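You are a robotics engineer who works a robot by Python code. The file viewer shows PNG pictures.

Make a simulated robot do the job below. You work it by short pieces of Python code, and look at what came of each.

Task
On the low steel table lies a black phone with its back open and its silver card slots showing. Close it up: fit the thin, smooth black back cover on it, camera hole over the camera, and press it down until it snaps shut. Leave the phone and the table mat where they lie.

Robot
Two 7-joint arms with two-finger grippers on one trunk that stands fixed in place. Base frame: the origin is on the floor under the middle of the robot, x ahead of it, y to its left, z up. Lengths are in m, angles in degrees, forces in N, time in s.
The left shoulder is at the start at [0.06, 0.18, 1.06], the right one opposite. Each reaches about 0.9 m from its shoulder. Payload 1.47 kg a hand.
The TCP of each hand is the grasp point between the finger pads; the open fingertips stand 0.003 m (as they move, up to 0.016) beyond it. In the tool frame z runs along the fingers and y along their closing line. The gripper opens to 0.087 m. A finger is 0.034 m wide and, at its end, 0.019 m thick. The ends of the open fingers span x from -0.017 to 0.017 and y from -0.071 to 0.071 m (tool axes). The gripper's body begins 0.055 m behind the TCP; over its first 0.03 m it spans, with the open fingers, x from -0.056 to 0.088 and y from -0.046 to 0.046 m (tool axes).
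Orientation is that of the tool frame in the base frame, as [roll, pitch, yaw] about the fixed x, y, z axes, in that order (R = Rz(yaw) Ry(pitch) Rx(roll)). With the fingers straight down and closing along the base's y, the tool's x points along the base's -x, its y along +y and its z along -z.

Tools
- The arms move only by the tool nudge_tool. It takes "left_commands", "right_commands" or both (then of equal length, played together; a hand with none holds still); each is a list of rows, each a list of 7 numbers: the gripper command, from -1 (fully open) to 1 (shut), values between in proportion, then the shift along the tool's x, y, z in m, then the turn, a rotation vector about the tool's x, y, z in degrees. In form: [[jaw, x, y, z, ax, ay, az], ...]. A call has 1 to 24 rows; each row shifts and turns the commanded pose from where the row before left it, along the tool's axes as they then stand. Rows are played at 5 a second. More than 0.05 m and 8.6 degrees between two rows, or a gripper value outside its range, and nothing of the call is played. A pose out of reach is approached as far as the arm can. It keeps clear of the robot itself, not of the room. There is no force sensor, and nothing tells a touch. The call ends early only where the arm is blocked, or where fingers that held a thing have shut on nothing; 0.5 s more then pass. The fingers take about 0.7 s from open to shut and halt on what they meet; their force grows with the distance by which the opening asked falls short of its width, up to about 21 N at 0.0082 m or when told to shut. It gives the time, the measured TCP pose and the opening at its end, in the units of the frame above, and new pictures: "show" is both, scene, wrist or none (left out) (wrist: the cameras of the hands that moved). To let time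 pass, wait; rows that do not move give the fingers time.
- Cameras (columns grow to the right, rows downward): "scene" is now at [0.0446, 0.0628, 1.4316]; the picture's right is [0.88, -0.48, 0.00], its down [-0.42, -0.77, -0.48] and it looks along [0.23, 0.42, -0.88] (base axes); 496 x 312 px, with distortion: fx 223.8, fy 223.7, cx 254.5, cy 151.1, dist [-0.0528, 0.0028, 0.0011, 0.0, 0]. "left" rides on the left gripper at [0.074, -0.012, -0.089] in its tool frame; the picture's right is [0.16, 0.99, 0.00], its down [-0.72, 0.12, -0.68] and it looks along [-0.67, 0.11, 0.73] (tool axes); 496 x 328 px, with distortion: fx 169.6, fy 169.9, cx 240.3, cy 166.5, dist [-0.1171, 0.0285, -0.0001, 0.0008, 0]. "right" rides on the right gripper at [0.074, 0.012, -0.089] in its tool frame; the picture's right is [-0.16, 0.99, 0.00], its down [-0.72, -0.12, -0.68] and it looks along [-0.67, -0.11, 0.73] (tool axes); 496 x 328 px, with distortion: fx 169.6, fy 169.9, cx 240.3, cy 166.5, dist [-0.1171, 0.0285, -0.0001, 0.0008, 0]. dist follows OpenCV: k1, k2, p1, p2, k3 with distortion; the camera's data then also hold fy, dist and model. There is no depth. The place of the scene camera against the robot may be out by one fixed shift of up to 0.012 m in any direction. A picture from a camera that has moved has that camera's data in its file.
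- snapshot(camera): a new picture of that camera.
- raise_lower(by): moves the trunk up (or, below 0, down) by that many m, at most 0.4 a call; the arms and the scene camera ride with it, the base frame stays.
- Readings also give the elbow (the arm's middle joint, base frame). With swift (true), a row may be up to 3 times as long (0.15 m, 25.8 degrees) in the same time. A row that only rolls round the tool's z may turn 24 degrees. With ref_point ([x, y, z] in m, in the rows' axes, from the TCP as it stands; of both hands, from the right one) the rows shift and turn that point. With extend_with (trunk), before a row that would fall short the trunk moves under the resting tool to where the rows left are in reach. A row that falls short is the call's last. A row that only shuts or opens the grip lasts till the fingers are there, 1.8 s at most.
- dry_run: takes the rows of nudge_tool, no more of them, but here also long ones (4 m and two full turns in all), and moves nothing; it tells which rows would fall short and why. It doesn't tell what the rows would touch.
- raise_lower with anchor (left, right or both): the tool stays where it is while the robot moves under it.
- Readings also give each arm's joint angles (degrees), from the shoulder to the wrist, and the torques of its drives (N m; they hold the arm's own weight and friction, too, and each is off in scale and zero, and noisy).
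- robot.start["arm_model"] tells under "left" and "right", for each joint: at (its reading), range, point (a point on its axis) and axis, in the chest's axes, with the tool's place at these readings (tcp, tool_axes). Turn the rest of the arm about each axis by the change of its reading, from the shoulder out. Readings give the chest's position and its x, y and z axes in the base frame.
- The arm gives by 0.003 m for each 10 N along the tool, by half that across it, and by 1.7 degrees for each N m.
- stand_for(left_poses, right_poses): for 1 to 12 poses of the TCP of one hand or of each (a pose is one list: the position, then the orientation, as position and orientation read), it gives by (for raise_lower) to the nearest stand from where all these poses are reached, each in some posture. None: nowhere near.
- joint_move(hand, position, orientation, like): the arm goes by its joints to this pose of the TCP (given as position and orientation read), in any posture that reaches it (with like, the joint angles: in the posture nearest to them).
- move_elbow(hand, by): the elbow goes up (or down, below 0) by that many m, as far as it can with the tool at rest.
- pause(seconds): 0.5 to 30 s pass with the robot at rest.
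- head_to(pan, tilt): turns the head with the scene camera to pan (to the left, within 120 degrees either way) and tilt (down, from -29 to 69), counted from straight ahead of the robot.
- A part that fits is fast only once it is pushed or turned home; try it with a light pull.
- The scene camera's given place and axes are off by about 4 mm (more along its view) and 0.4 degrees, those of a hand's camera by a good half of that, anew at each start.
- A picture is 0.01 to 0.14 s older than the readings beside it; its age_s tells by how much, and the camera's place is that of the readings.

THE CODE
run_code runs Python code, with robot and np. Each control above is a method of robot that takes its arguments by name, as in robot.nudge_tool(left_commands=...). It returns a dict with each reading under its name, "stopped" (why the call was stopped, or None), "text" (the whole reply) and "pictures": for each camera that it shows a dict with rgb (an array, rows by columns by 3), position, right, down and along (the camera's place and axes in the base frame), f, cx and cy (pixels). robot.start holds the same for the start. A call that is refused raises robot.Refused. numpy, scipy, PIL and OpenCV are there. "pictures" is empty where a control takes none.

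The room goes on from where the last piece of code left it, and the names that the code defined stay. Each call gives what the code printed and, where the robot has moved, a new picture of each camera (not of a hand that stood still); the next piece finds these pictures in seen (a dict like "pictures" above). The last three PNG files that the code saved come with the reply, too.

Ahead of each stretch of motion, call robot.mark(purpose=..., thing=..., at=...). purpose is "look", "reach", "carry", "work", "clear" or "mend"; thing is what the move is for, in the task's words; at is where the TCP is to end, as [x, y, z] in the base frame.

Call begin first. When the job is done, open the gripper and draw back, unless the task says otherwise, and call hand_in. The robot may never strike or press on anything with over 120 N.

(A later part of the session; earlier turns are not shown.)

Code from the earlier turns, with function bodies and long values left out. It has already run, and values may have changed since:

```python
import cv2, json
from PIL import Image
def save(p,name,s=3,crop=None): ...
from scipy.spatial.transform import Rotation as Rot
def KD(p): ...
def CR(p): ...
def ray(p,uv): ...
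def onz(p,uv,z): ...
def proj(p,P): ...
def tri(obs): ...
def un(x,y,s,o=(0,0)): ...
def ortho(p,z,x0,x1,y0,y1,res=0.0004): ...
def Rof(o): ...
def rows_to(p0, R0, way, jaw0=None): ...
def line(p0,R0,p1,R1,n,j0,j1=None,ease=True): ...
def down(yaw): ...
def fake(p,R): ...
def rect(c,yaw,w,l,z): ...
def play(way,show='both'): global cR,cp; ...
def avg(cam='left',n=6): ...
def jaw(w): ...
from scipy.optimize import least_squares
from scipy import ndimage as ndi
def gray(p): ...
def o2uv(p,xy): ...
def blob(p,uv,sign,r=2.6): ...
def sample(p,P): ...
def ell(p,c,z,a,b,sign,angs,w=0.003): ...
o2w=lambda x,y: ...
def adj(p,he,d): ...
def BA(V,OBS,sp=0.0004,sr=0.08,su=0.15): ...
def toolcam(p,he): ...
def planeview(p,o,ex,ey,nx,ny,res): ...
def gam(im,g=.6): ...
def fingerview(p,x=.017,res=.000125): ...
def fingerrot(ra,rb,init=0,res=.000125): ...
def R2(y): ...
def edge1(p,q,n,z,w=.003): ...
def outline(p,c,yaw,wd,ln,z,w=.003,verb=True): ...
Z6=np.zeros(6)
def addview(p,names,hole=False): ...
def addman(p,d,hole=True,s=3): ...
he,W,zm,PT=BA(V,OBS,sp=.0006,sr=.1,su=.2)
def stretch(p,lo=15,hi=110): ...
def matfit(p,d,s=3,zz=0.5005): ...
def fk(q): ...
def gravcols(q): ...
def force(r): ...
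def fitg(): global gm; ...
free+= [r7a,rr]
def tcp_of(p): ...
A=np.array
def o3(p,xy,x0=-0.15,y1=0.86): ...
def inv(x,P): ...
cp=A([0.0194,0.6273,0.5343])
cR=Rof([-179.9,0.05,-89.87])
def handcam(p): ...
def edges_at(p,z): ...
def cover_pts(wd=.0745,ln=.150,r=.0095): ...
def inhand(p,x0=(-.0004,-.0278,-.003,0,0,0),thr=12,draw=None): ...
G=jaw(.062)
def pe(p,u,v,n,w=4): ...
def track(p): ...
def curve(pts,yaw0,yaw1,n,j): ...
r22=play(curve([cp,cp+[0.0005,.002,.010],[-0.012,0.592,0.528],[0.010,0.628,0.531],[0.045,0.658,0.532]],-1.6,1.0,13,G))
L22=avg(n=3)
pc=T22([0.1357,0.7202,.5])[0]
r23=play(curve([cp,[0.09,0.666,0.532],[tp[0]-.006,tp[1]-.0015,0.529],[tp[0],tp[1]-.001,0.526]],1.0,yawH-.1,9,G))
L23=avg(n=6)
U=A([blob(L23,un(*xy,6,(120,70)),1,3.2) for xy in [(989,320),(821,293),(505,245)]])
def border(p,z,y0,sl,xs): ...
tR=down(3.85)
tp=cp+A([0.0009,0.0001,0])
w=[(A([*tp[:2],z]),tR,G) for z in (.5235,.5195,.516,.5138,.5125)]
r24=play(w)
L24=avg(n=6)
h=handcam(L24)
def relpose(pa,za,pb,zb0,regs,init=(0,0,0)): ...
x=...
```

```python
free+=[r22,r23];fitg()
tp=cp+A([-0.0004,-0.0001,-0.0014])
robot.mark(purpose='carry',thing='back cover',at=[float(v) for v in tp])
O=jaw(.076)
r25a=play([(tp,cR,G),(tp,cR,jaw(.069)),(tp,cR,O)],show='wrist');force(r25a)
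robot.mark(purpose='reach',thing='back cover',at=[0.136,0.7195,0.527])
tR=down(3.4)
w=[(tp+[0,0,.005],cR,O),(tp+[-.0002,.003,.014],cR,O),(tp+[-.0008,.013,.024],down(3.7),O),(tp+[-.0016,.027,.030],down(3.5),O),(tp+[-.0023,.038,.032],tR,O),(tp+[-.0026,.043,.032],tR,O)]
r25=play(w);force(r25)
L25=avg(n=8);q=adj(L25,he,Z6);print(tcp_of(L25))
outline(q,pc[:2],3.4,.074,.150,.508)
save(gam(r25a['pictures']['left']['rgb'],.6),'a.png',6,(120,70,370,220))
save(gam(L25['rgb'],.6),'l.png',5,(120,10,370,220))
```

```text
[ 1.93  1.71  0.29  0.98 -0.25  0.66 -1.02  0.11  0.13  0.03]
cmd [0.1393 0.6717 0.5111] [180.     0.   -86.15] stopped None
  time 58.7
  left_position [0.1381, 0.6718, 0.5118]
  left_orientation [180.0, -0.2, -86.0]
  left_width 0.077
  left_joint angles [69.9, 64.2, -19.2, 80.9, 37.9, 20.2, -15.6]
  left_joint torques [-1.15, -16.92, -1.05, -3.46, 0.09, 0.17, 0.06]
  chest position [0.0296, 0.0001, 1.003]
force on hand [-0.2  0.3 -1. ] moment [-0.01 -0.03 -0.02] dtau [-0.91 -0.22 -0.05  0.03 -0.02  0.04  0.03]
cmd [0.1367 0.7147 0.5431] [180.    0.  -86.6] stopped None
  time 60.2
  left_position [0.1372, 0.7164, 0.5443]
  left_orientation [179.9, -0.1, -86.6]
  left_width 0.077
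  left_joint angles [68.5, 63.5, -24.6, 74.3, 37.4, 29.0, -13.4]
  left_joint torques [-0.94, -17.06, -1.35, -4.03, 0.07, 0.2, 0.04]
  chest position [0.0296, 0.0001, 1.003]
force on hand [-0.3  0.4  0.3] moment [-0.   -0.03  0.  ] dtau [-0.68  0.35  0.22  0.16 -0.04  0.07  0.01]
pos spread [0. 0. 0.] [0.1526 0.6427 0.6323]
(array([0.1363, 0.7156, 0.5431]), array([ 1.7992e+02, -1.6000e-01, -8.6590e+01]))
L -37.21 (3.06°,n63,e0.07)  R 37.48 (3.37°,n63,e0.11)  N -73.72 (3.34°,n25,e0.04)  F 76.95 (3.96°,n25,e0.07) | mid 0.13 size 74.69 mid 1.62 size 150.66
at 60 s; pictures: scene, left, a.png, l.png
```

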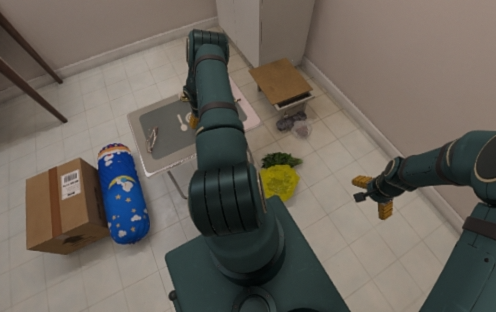

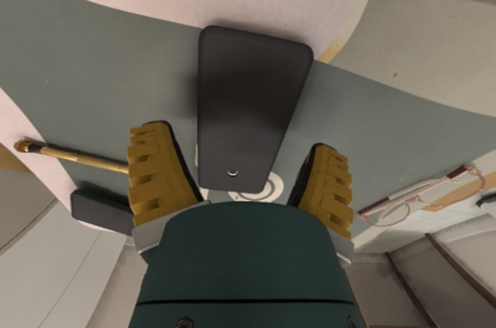

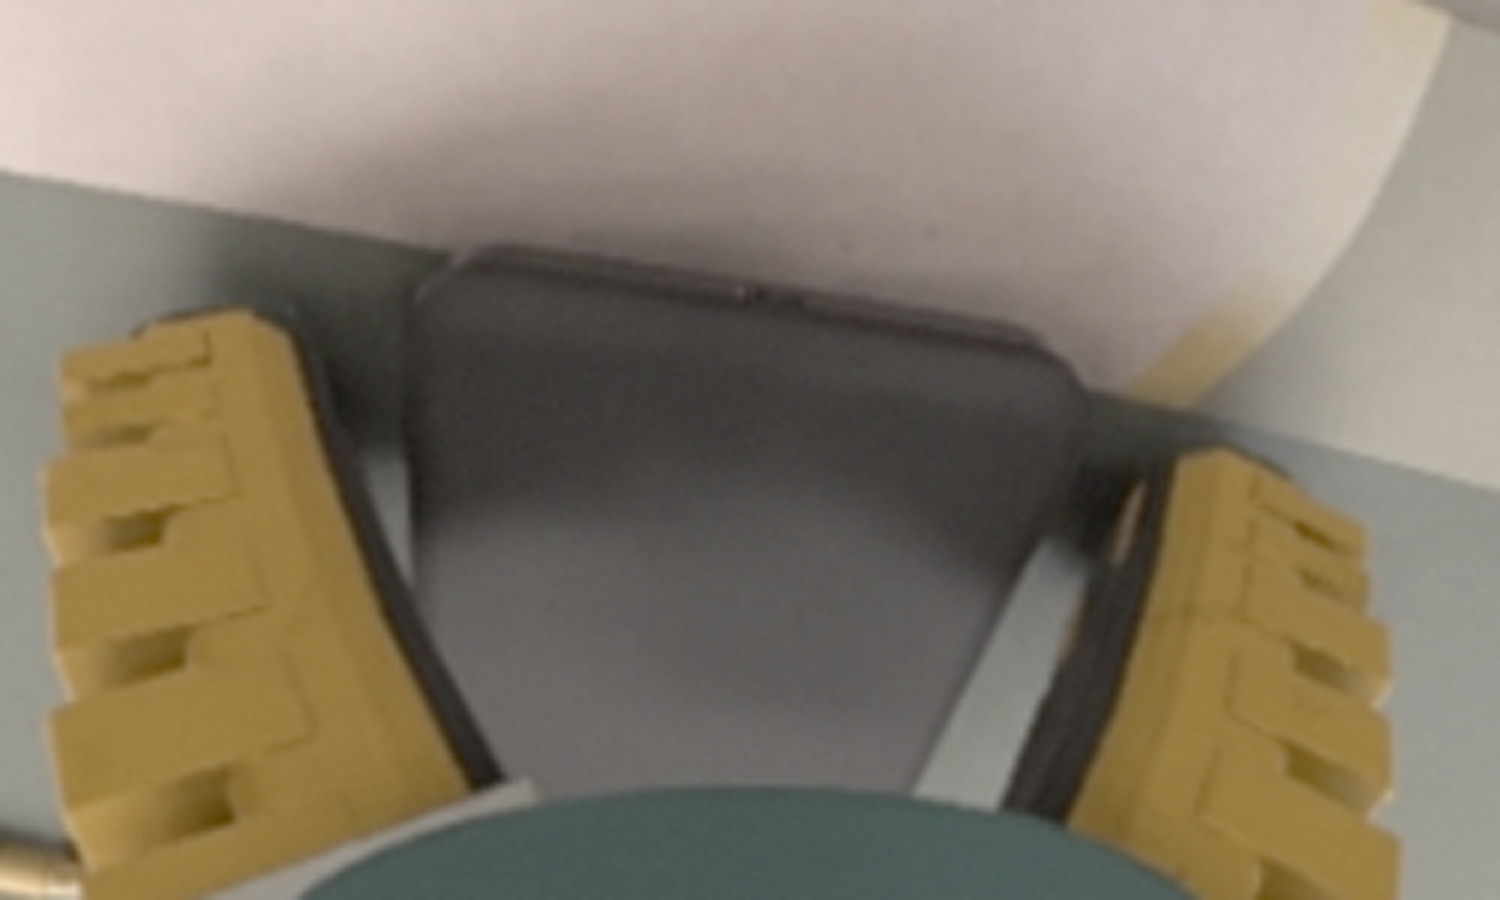

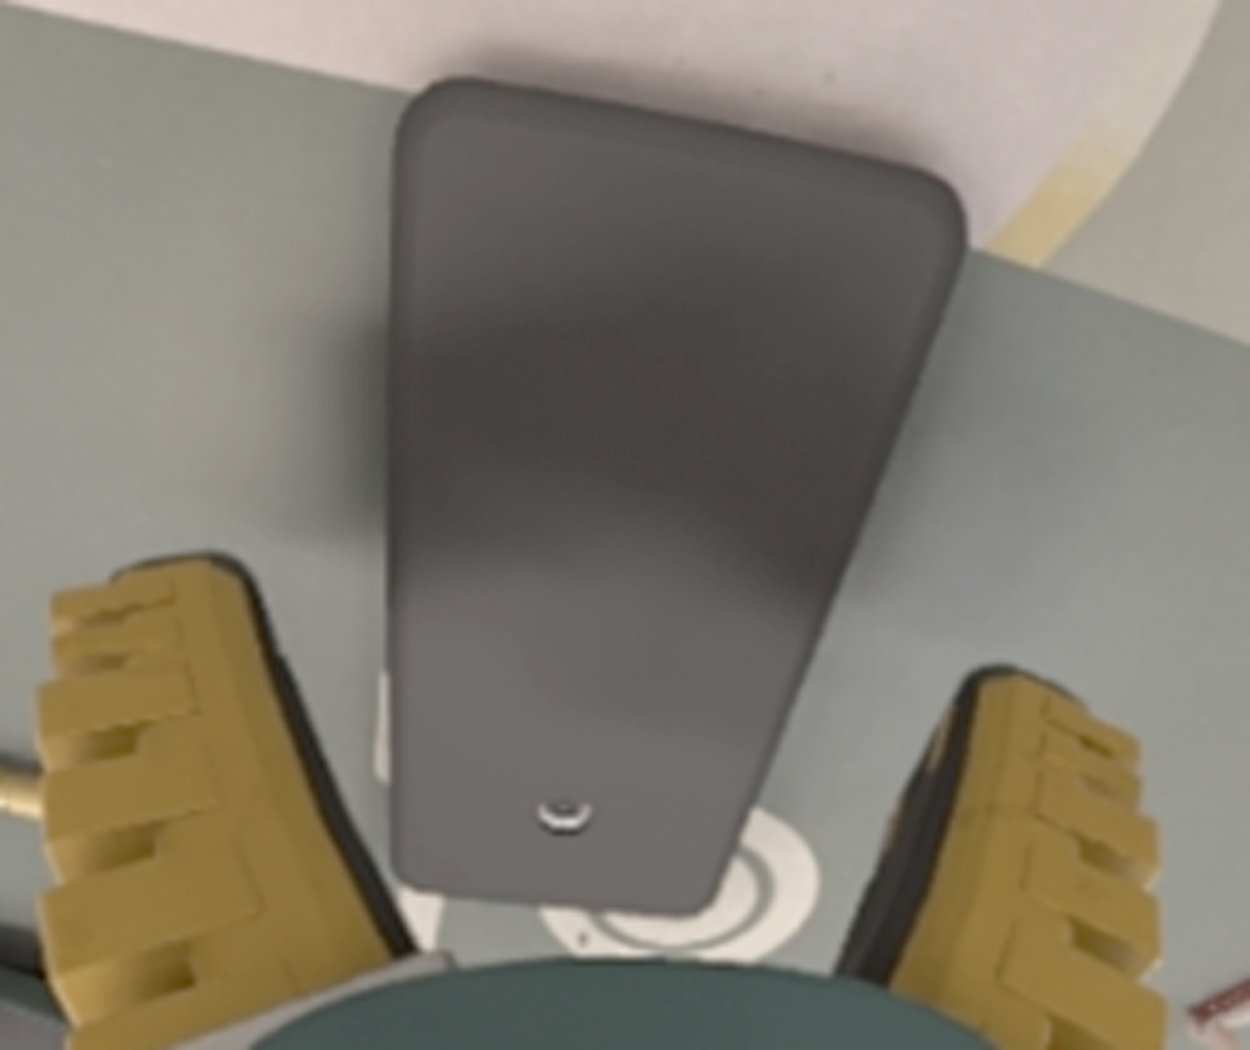

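```python
free.append(r25);fitg()
c_=A([0.1358,0.7197]);J=jaw(.03)
robot.mark(purpose='work',thing='back cover',at=[0.1358,0.7197,0.5245])
w=[(A([0.1364,0.7165,0.541]),tR,J),(A([0.136,0.7185,0.538]),tR,J),(A([*c_,0.535]),tR,J),(A([*c_,0.532]),tR,J),(A([*c_,0.529]),tR,J),(A([*c_,0.5265]),tR,J)]
r26=play(w,show='wrist');force(r26);L26=avg(n=6);print(tcp_of(L26))
def pz(z,c=None): c=c_ if c is None else c;return A([c[0],c[1]-0.2*max(0,0.526-z),z])
r27=play([(pz(z),tR,J) for z in (.524,.521,.518,.515,.513,.513)],show='wrist');force(r27);L27=avg(n=6);print(tcp_of(L27))
def holes(ps,name='a.png',cr=(215,168,255,203)): Image.fromarray(np.hstack([cv2.resize(gam(p['rgb'][cr[1]:cr[3],cr[0]:cr[2]],.8),None,fx=12,fy=12,interpolation=cv2.INTER_CUBIC) for p in ps])).save(name)
holes([L26,L27])
save(gam(L27['rgb'],.6),'l.png',5,(120,0,370,220))
```

```text
[ 2.04  1.69  0.29  0.94  0.07  0.68 -1.03  0.11  0.14  0.03]
cmd [0.1358 0.7197 0.5265] [180.    0.  -86.6] stopped None
  time 62.0
  left_position [0.1362, 0.7187, 0.5276]
  left_orientation [179.9, -0.1, -86.6]
  left_width 0.032
  left_joint angles [69.3, 66.4, -24.5, 70.7, 37.3, 29.6, -12.7]
  left_joint torques [-0.52, -17.34, -1.38, -4.32, 0.16, 0.05, 0.02]
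  chest position [0.0296, -0.0, 1.0031]
force on hand [-0.3 -0.5  0.9] moment [-0.    0.    0.01] dtau [-0.2   0.17  0.16 -0.1   0.05 -0.09 -0.01]
pos spread [0. 0. 0.] [0.1519 0.6464 0.6158]
(array([0.1356, 0.7193, 0.5266]), array([ 1.7993e+02, -1.6000e-01, -8.6550e+01]))
cmd [0.1358 0.7171 0.513 ] [180.    0.  -86.6] stopped None
  time 63.3
  left_position [0.1364, 0.719, 0.5259]
  left_orientation [180.0, 0.3, -86.6]
  left_width 0.0347
  left_joint angles [69.5, 66.9, -24.4, 70.2, 37.4, 29.3, -12.7]
  left_joint torques [-0.07, -6.93, 0.62, -1.53, 0.21, -0.27, 0.1]
  chest position [0.0293, -0.0013, 1.0017]
force on hand [-0.4 -2.1 22.1] moment [-0.01 -0.02 -0.05] dtau [ 0.24 10.58  2.15  2.69  0.1  -0.4   0.07]
pos spread [0. 0. 0.] [0.1516 0.6456 0.6144]
(array([0.1352, 0.719 , 0.5257]), array([179.92,   0.19, -86.56]))
at 63 s; pictures: scene, left, a.png, l.png
```

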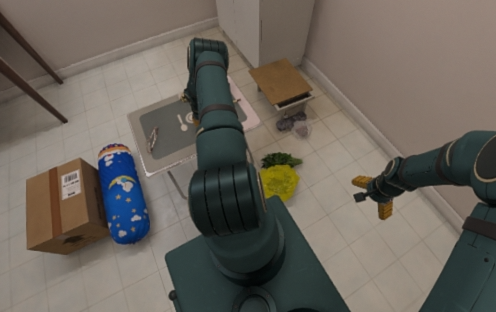

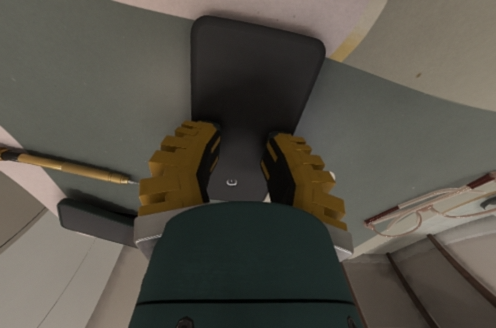

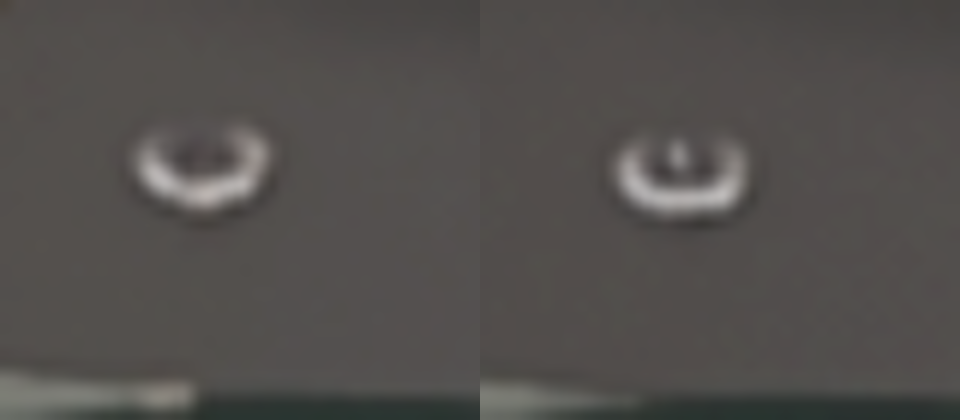

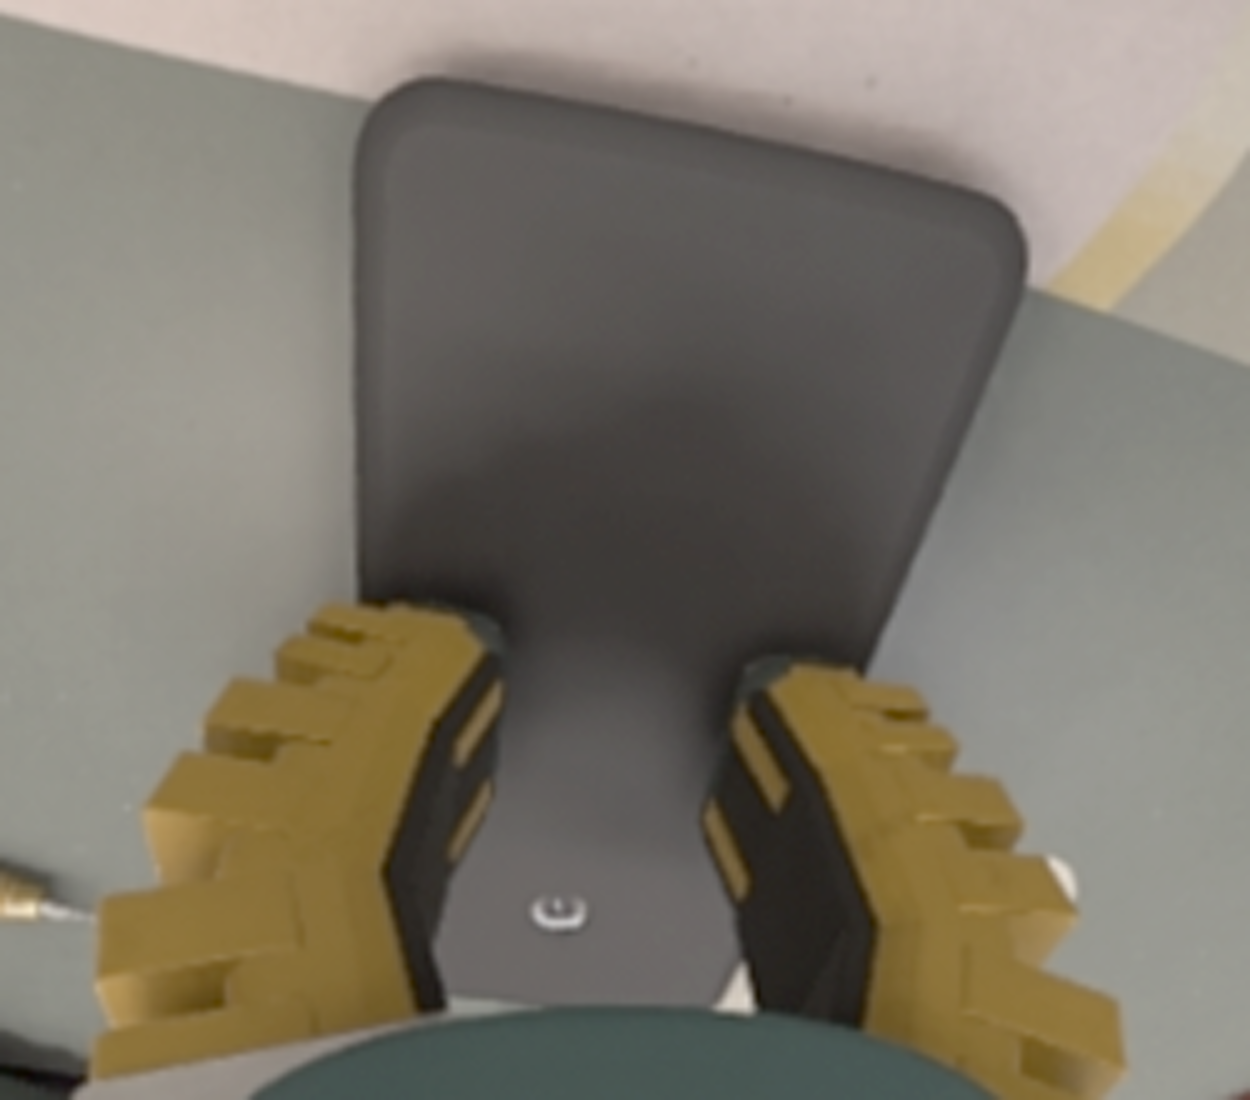

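```python
MR=[(408,66,430,84),(326,36,360,62),(365,62,440,100),(120,3,180,22),(250,8,300,18),(40,160,132,188),(362,190,450,228)]
def matcam(pa,za,pb,zb0,regs=MR,init=(0,0,0)):
    ha,hb=handcam(pa),handcam(pb)
    hp=lambda p:ndi.gaussian_filter(np.log(gray(p)+10),.7)-ndi.gaussian_filter(np.log(gray(p)+10),3)
    ga,gb=hp(pa),hp(pb)
    U=np.concatenate([np.mgrid[u0:u1,v0:v1].reshape(2,-1).T for u0,v0,u1,v1 in regs]).astype(float)
    va=ga[U[:,1].astype(int),U[:,0].astype(int)];P=onz(ha,U,za)
    def f(x):
        Q=Rot.from_euler('xyz',[x[4],x[5],x[2]],degrees=True).apply(P-[0,0,za])+[x[0],x[1],x[3]];uv=proj(hb,Q)
        return np.r_[(ndi.map_coordinates(gb,[uv[:,1],uv[:,0]],order=3,mode='nearest')-va)*100,x[4]/.3,x[5]/.3]
    r=least_squares(f,[*init,zb0,0,0],x_scale=[1e-3,1e-3,.3,1e-3,.3,.3],loss='soft_l1');x=r.x
    print('shift',(x[:2]*1e3).round(2),'yaw',x[2].round(2),'z',(x[3]*1e3).round(2),x[4:].round(2),round(r.cost))
    Ri=Rot.from_euler('xyz',[x[4],x[5],x[2]],degrees=True).inv();d=dict(pb)
    d.update(position=Ri.apply(hb['position']-[x[0],x[1],x[3]])+[0,0,za],**{k:Ri.apply(hb[k]) for k in('right','down','along')});return d
ZA=-.0266
m26=handcam(L26);m27=matcam(L26,ZA,L27,-.0255)
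def rep(m):
    outline(m,[0,0.001],0,.074,.150,-.0185)
    print('  far edge',np.round(1e3*np.mean([edge1(m,A([x,.078]),A([0,1.]),-.0185,.003) or np.nan for x in np.linspace(.012,.024,7)]),2))
rep(m26);rep(m27)
Image.fromarray(np.hstack([gam(ortho(m,-.0175,-.03,.03,.025,.09,.0001),.8) for m in (m26,m27)])).save('o.png')
```

```text
shift [-0.38 -0.16] yaw 0.01 z -25.39 [-0.2   0.03] 4086
L -36.95 (-0.13°,n49,e0.16)  R 37.31 (-0.34°,n23,e0.02)  N -75.47 (-0.05°,n25,e0.03)  F 74.71 (0.49°,n17,e0.65) | mid 0.18 size 74.26 mid -0.38 size 150.18 
  far edge -1.29
L -36.49 (-0.41°,n46,e0.11)  R 37.44 (-0.21°,n23,e0.07)  N -75.35 (-0.08°,n25,e0.04)  F 74.81 (-0.59°,n14,e0.28) | mid 0.48 size 73.94 mid -0.27 size 150.16 
  far edge -0.76
at 63 s; pictures: o.png
```

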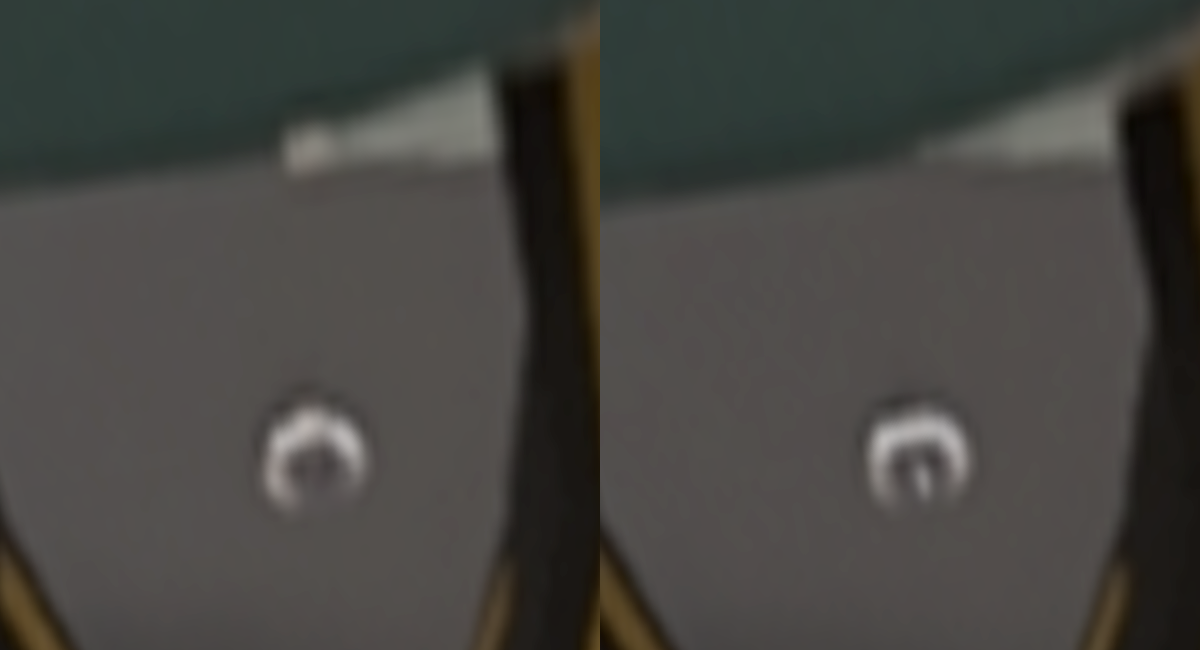

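```python
robot.mark(purpose='work',thing='back cover',at=[0.1358,0.7197,0.5245])
def pz(z,c=None): c=c_ if c is None else c;return A([c[0],c[1]-0.26*max(0,0.526-z),z])
r28=play([(pz(z),tR,J) for z in (.5105,.508,.5055,.504,.504)],show='wrist');force(r28);L28=avg(n=6);print(tcp_of(L28))
m28=matcam(L26,ZA,L28,-.0245);rep(m28)
Image.fromarray(np.hstack([gam(ortho(m,-.0175,-.02,.025,.025,.09,.0001),.8) for m in (m26,m27,m28)])).save('o.png')
save(gam(L28['rgb'],.6),'l.png',5,(120,0,370,220))
```

```text
cmd [0.1358 0.714  0.504 ] [180.    0.  -86.6] stopped None
  time 64.4
  left_position [0.1366, 0.7197, 0.5249]
  left_orientation [-180.0, 0.7, -86.6]
  left_width 0.0369
  left_joint angles [69.5, 67.0, -24.2, 70.2, 37.4, 28.8, -12.7]
  left_joint torques [-0.27, -0.45, 2.16, 2.05, 0.25, 0.24, 0.05]
  chest position [0.0289, -0.0034, 1.0025]
force on hand [-0.6  0.6 33.4] moment [-0.04  0.01 -0.03] dtau [ 0.05 17.06  3.67  6.26  0.14  0.11  0.02]
pos spread [0. 0. 0.] [0.1508 0.6449 0.6138]
(array([0.1346, 0.7191, 0.5257]), array([-179.94,    0.69,  -86.55]))
shift [-0.52 -0.32] yaw 0.03 z -24.41 [-0.62  0.04] 5422
L -36.45 (-0.29°,n44,e0.08)  R 37.39 (-0.16°,n23,e0.04)  N -75.26 (-0.18°,n25,e0.04)  F 74.93 (-0.11°,n12,e0.26) | mid 0.47 size 73.84 mid -0.16 size 150.20 
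  far edge -1.41
at 64 s; pictures: scene, o.png, l.png
```

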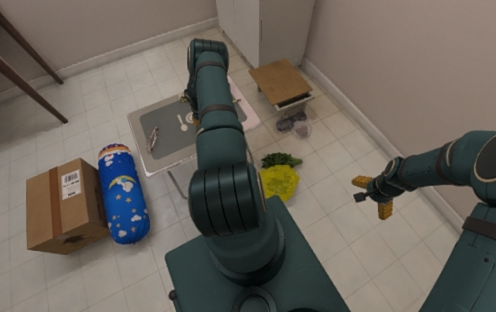

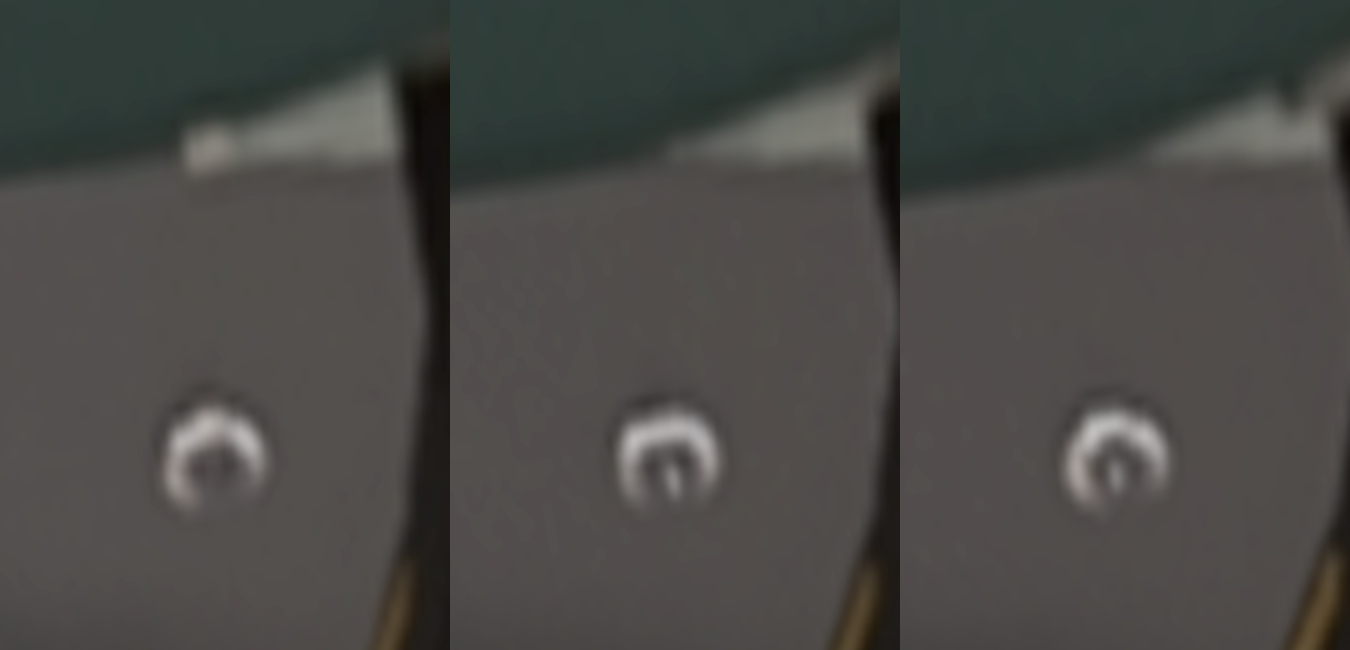

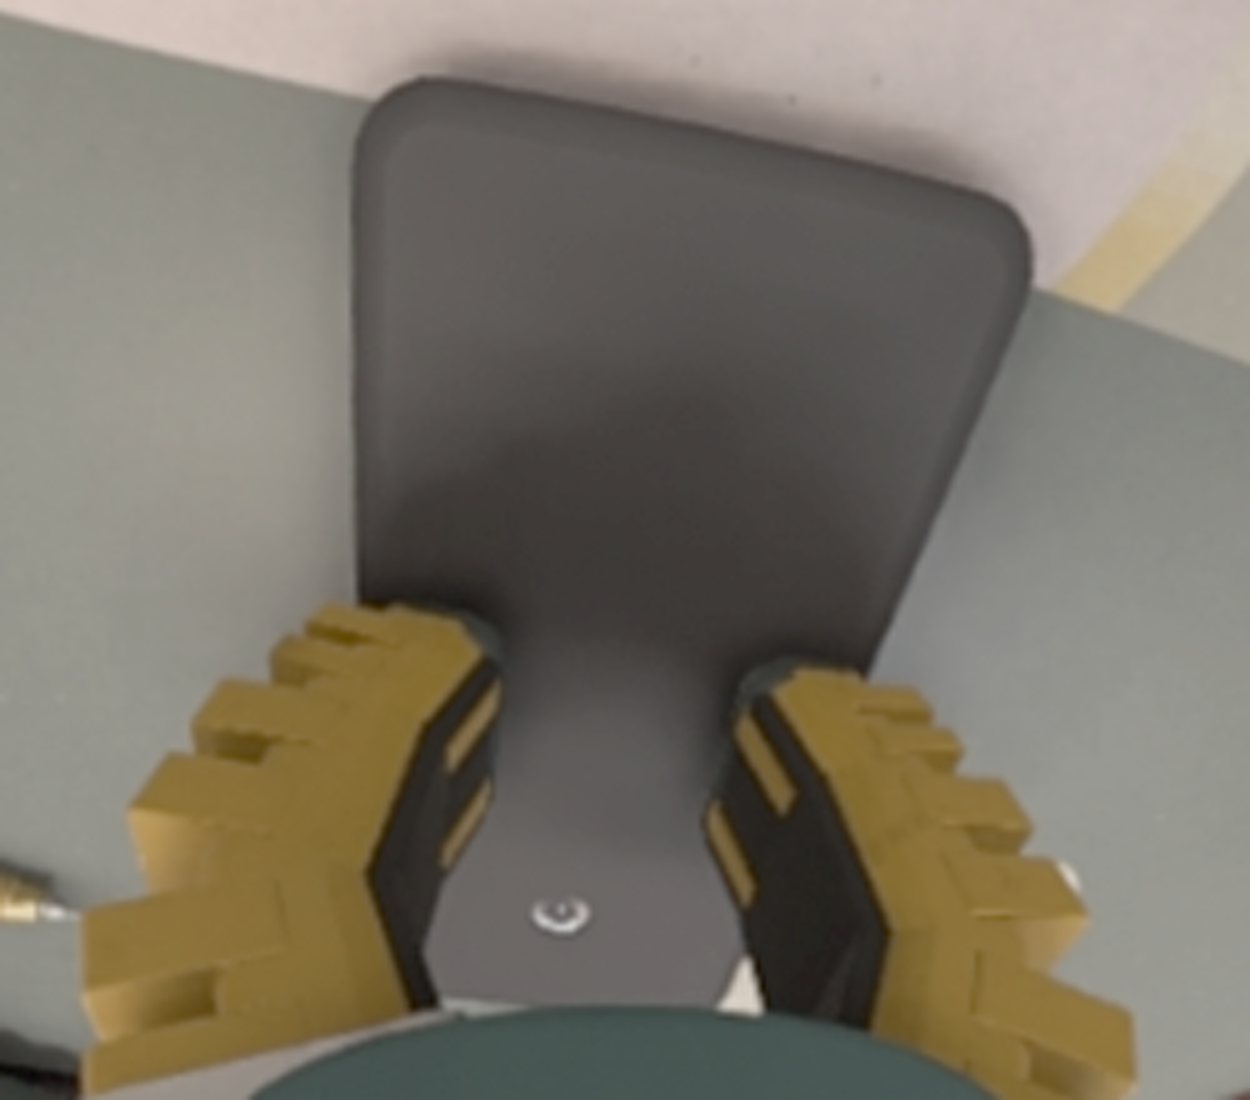

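```python
robot.mark(purpose='work',thing='back cover',at=[0.1358,0.7215,0.5125])
O=jaw(.075);g_=A([0.1359,0.7215])
w=[(pz(.510),tR,J),(pz(.519),tR,J),(pz(.528),tR,J),(A([*c_,.532]),tR,jaw(.05)),(A([*g_,.533]),tR,O),(A([*g_,.532]),tR,O),(A([*g_,.529]),tR,O),(A([*g_,.524]),tR,O),(A([*g_,.518]),tR,O),(A([*g_,.5135]),tR,O),(A([*g_,.5115]),tR,O)]
r29=play(w,show='wrist');force(r29);L29=avg(n=6);print(tcp_of(L29))
outline(handcam(L29),[0,-0.001],0,.074,.150,-.0045)
save(gam(L29['rgb'],.6),'l.png',5,(120,0,370,220))
```

```text
cmd [0.1359 0.7215 0.5115] [180.    0.  -86.6] stopped None
  time 66.9
  left_position [0.136, 0.7213, 0.5114]
  left_orientation [179.9, 0.1, -86.6]
  left_width 0.0759
  left_joint angles [70.0, 68.8, -24.1, 68.0, 37.1, 29.5, -12.0]
  left_joint torques [-0.42, -17.9, -1.12, -4.14, 0.2, 0.11, 0.02]
  chest position [0.03, -0.0002, 1.0028]
force on hand [-0.5 -0.2  0.5] moment [-0.01  0.02  0.01] dtau [-0.12 -0.36  0.37  0.09  0.09 -0.03 -0.01]
pos spread [0. 0. 0.] [0.1525 0.6476 0.5994]
(array([0.1361, 0.7208, 0.5105]), array([ 1.7989e+02,  3.0000e-02, -8.6570e+01]))
L -37.79 (-0.34°,n60,e0.08)  R 37.47 (-0.14°,n43,e0.12)  N -75.17 (-0.13°,n25,e0.02) | mid -0.16 size 75.26
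at 67 s; pictures: scene, left, l.png
```

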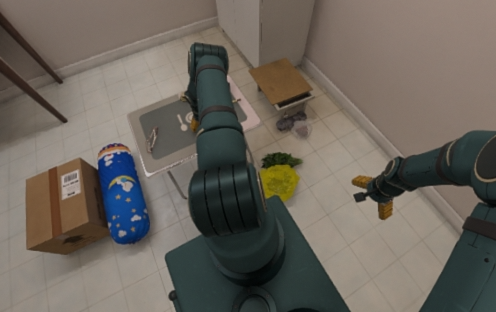

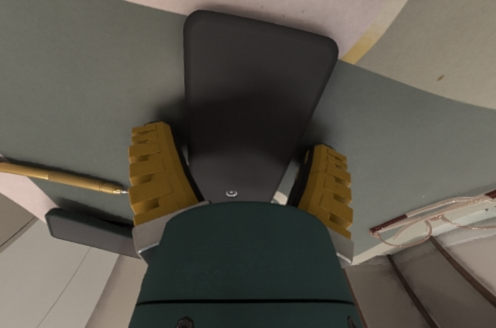

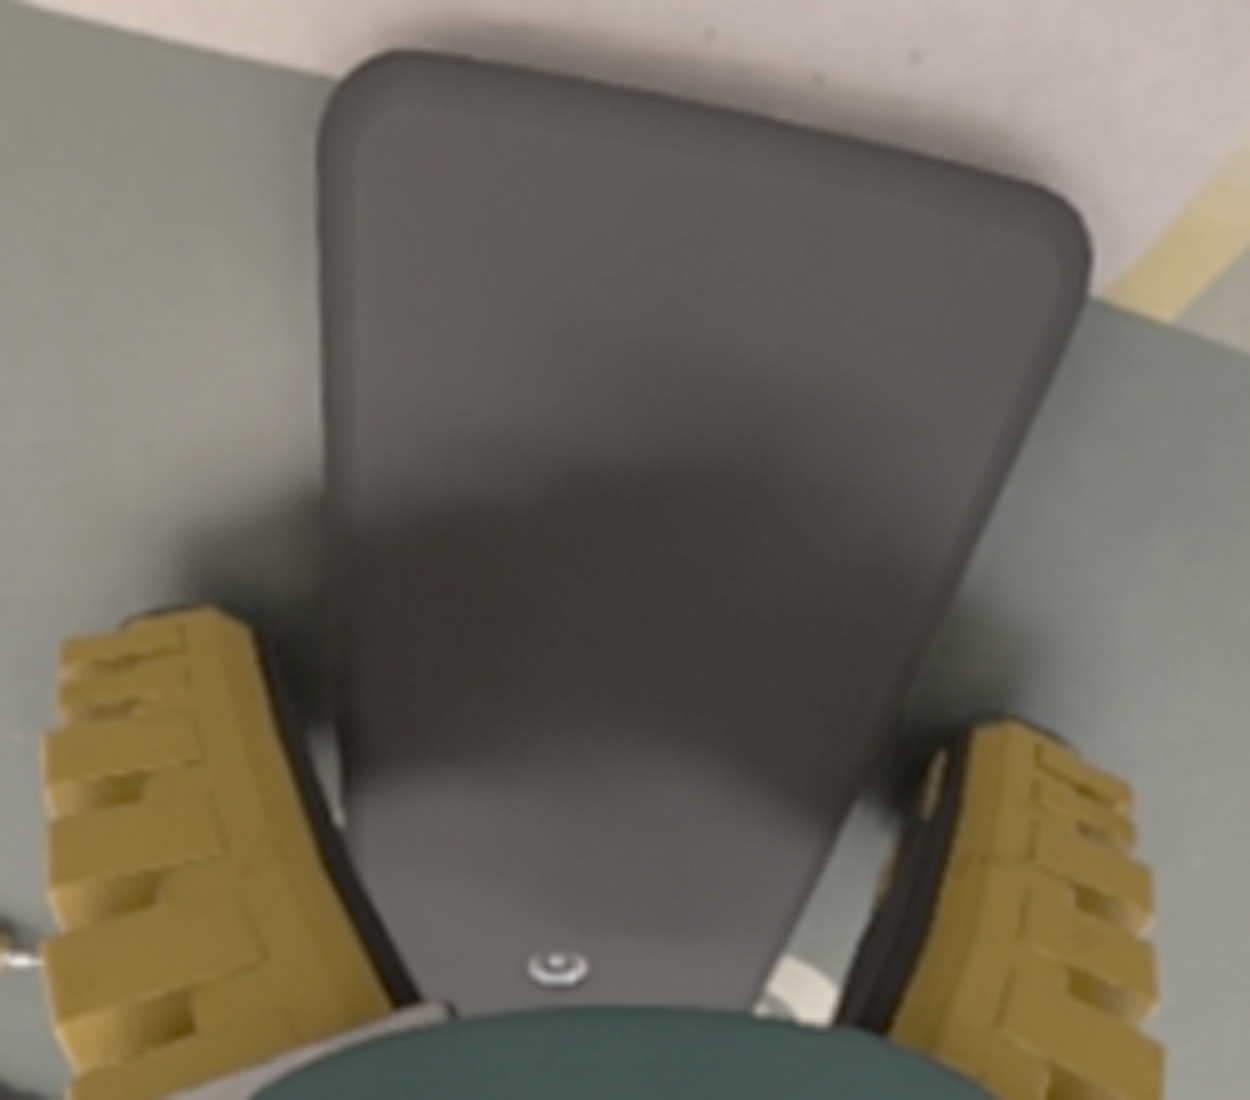

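```python
robot.mark(purpose='work',thing='back cover',at=[0.1359,0.7215,0.5165])
G=jaw(.0615)
r30=play([(A([*g_,.5122]),tR,G),(A([*g_,.5122]),tR,G)],show='wrist');force(r30);L30=avg(n=5)
r31=play([(A([*g_,.514]),tR,G),(A([*g_,.5158]),tR,G),(A([*g_,.517]),tR,G)],show='wrist');force(r31);L31=avg(n=5)
for p in (L29,L30,L31): print(tcp_of(p));outline(handcam(p),[0,-0.001],0,.074,.150,-.0035)
holes([L30,L31],cr=(212,175,252,205))
d=np.stack([gray(L30),gray(L31),gray(L31)],2);save(np.clip(d*1.5,0,255).astype(np.uint8),'l.png',3,(0,0,496,260))
```

```text
cmd [0.1359 0.7215 0.5122] [180.    0.  -86.6] stopped None
  time 67.9
  left_position [0.1369, 0.7218, 0.5133]
  left_orientation [179.9, 0.1, -86.5]
  left_width 0.0656
  left_joint angles [70.0, 68.7, -24.2, 68.0, 37.0, 29.6, -11.9]
  left_joint torques [-0.99, -17.66, -1.43, -4.57, 0.15, 0.03, -0.01]
  chest position [0.03, -0.0002, 1.0028]
force on hand [-0.5 -0.6  0.2] moment [-0.   -0.01  0.04] dtau [-0.69 -0.11  0.07 -0.33  0.04 -0.11 -0.04]
pos spread [0. 0. 0.] [0.1515 0.649  0.6016]
cmd [0.1359 0.7215 0.517 ] [180.    0.  -86.6] stopped None
  time 68.8
  left_position [0.1364, 0.7214, 0.5174]
  left_orientation [179.9, 0.2, -86.6]
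  left_width 0.064
  left_joint angles [69.9, 68.0, -24.2, 68.7, 36.9, 29.6, -12.0]
  left_joint torques [-1.4, -18.31, -1.5, -4.52, 0.07, 0.21, 0.05]
  chest position [0.03, -0.0001, 1.0028]
force on hand [-0.5  0.4 -2.1] moment [-0.   -0.04 -0.  ] dtau [-1.1  -0.76  0.   -0.27 -0.04  0.07  0.02]
pos spread [0. 0. 0.] [0.1517 0.6485 0.6063]
(array([0.1361, 0.7208, 0.5105]), array([ 1.7989e+02,  3.0000e-02, -8.6570e+01]))
L -37.25 (-0.34°,n57,e0.08)  R 37.21 (-0.17°,n42,e0.12)  N -75.17 (-0.11°,n25,e0.02) | mid -0.02 size 74.47 
(array([0.1351, 0.7223, 0.5127]), array([ 1.799e+02,  7.000e-02, -8.656e+01]))
L -37.47 (-0.36°,n45,e0.07)  R 41.35 (-5.82°,n22,e0.70)  N -76.08 (-0.14°,n25,e0.02)  F 70.52 (15.52°,n5,e0.21) | mid 1.94 size 78.82 mid -2.78 size 146.60 
(array([0.1355, 0.7217, 0.5173]), array([179.99,   0.  , -86.63]))
L -35.28 (-0.46°,n44,e0.07)  R 39.42 (-4.88°,n22,e0.79)  N -76.01 (-0.22°,n25,e0.02) | mid 2.07 size 74.70
at 69 s; pictures: scene, left, a.png, l.png
```

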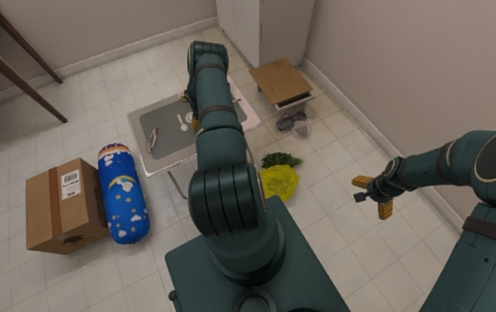

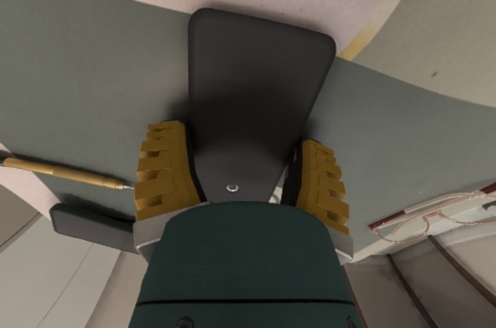

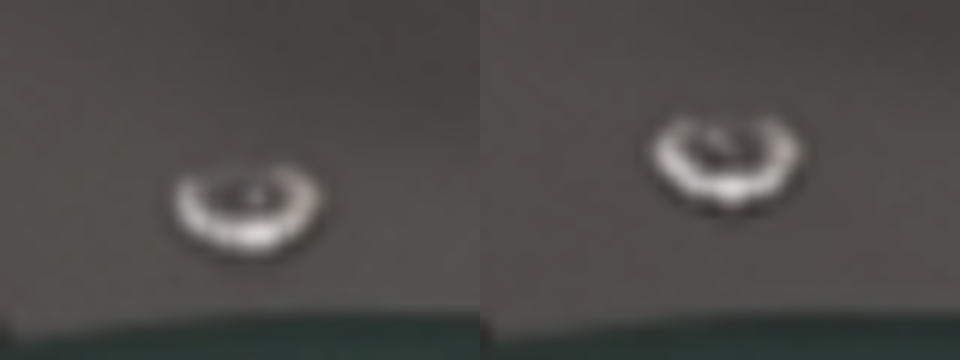

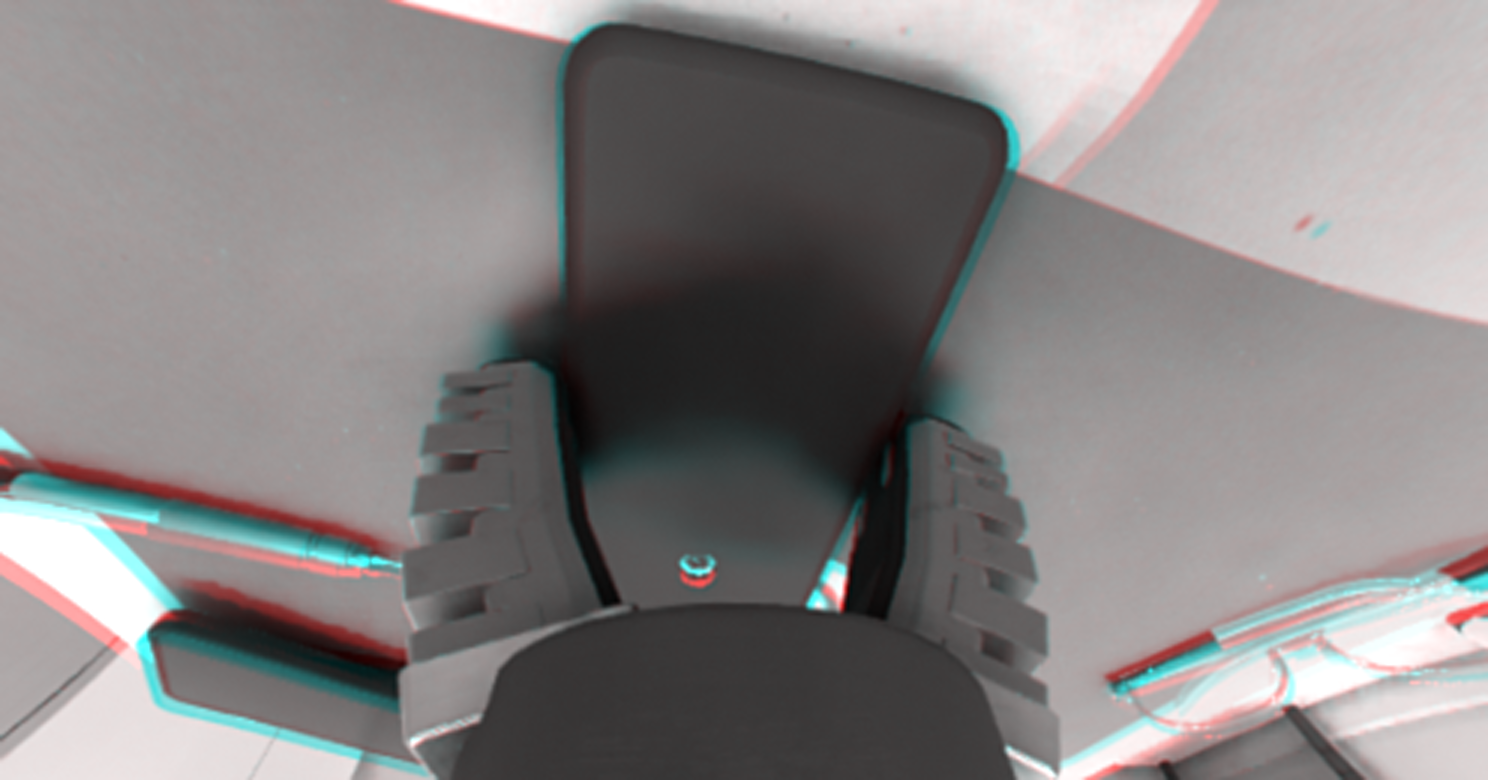

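```python
MR2=[(408,66,430,84),(326,36,356,62),(365,66,440,100),(135,10,180,22),(250,9,300,18),(50,160,125,188),(370,190,440,228)]
ms={'L25':matcam(L26,ZA,L25,-.0435,MR2,(-.0008,.0035,0)),'L26':m26,'L27':matcam(L26,ZA,L27,-.0255,MR2),'L28':matcam(L26,ZA,L28,-.0245,MR2),'L29':matcam(L26,ZA,L29,-.0112,MR2,(-.0004,-.0017,0)),'L30':matcam(L26,ZA,L30,-.012,MR2,(-.0004,-.0026,0)),'L31':matcam(L26,ZA,L31,-.0165,MR2,(0,-.0025,0))}
def prof(m,z=-.0195):
    out=[]
    for ys in (np.arange(-.06,-.04,.001),np.arange(-.04,-.025,.001)):
        l=np.nanmean([edge1(m,A([-.037,y]),A([-1.,0]),z,.002) or np.nan for y in ys]);r=np.nanmean([edge1(m,A([.0375,y]),A([1.,0]),z,.002) or np.nan for y in ys])
        out+=[74.5+1e3*(l+r),.25+500*(r-l)]
    return np.round(out,2)
for k,m in ms.items(): print(k,prof(m))
Image.fromarray(np.hstack([gam(ortho(ms[k],-.0175,-.0085,.0115,.033,.057,.0001),.8) for k in ms])).save('o.png')
```

```text
shift [-0.93  4.12] yaw -0.03 z -43.41 [-0.24 -0.04] 12458
shift [-0.42 -0.17] yaw 0.01 z -25.39 [-0.19  0.03] 3116
shift [-0.55 -0.32] yaw 0.03 z -24.41 [-0.61  0.03] 3954
shift [-0.46 -1.86] yaw 0.0 z -11.3 [ 0.04 -0.02] 12312
shift [-0.92 -2.28] yaw -0.01 z -12.36 [ 0.1  -0.05] 11610
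shift [-1.11 -2.63] yaw 0.01 z -16.76 [ 0.01 -0.  ] 8755
L25 [75.44 -0.23 75.59 -0.08]
L26 [ 7.480e+01 -1.600e-01  7.476e+01 -7.000e-02]
L27 [74.84  0.11 74.73  0.18]
L28 [74.73  0.17 74.6   0.25]
L29 [75.21  0.09 75.43  0.36]
L30 [ 7.530e+01 -2.100e-01  7.567e+01  6.000e-02]
L31 [ 7.526e+01 -8.000e-02  7.542e+01  7.000e-02]
at 69 s; pictures: o.png
```

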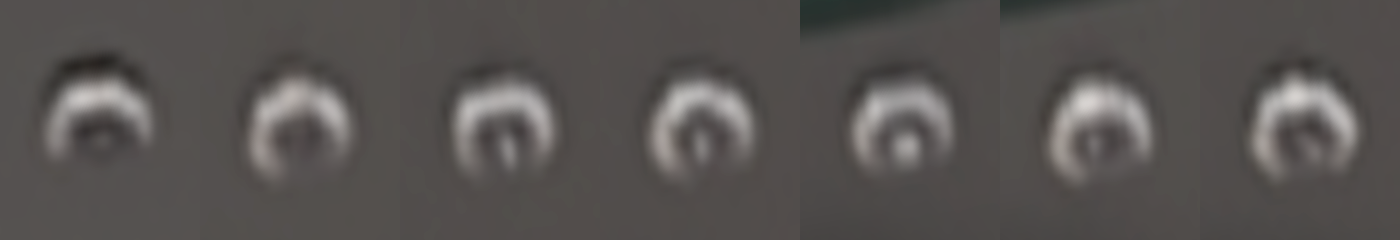

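```python
robot.mark(purpose='clear',thing='back cover',at=[0.11,0.60,0.64])
w=[(cp,tR,jaw(.078)),(cp+[0,-.001,.006],tR,jaw(.08)),(cp+[0,-.010,.014],tR,jaw(.083)),(cp+[0,-.030,.020],tR,-1),(cp+[0,-.053,.024],tR,-1),(cp+[0,-.070,.027],tR,-1),(cp+[0,-.078,.029],tR,-1)]
r32=play(w);L32=avg(n=8);q=adj(L32,he,Z6);print(tcp_of(L32))
save(gam(L32['rgb'],.55),'a.png',11,(185,115,300,210))
save(gam(r25a['pictures']['left']['rgb'],.55),'b.png',10,(180,100,310,145))
```

```text
cmd [0.1359 0.6435 0.546 ] [180.    0.  -86.6] stopped None
  time 71.0
  left_position [0.1371, 0.6439, 0.5463]
  left_orientation [-180.0, 0.4, -86.5]
  left_width 0.0871
  left_joint angles [69.9, 56.8, -16.7, 92.5, 39.0, 14.8, -19.8]
  left_joint torques [-1.27, -15.48, -0.91, -3.41, 0.1, 0.24, 0.1]
  chest position [0.03, -0.0002, 1.0028]
pos spread [0. 0. 0.] [0.1533 0.5705 0.636 ]
(array([0.1373, 0.644 , 0.5472]), array([-179.94,    0.18,  -86.66]))
at 71 s; pictures: scene, left, a.png, b.png
```

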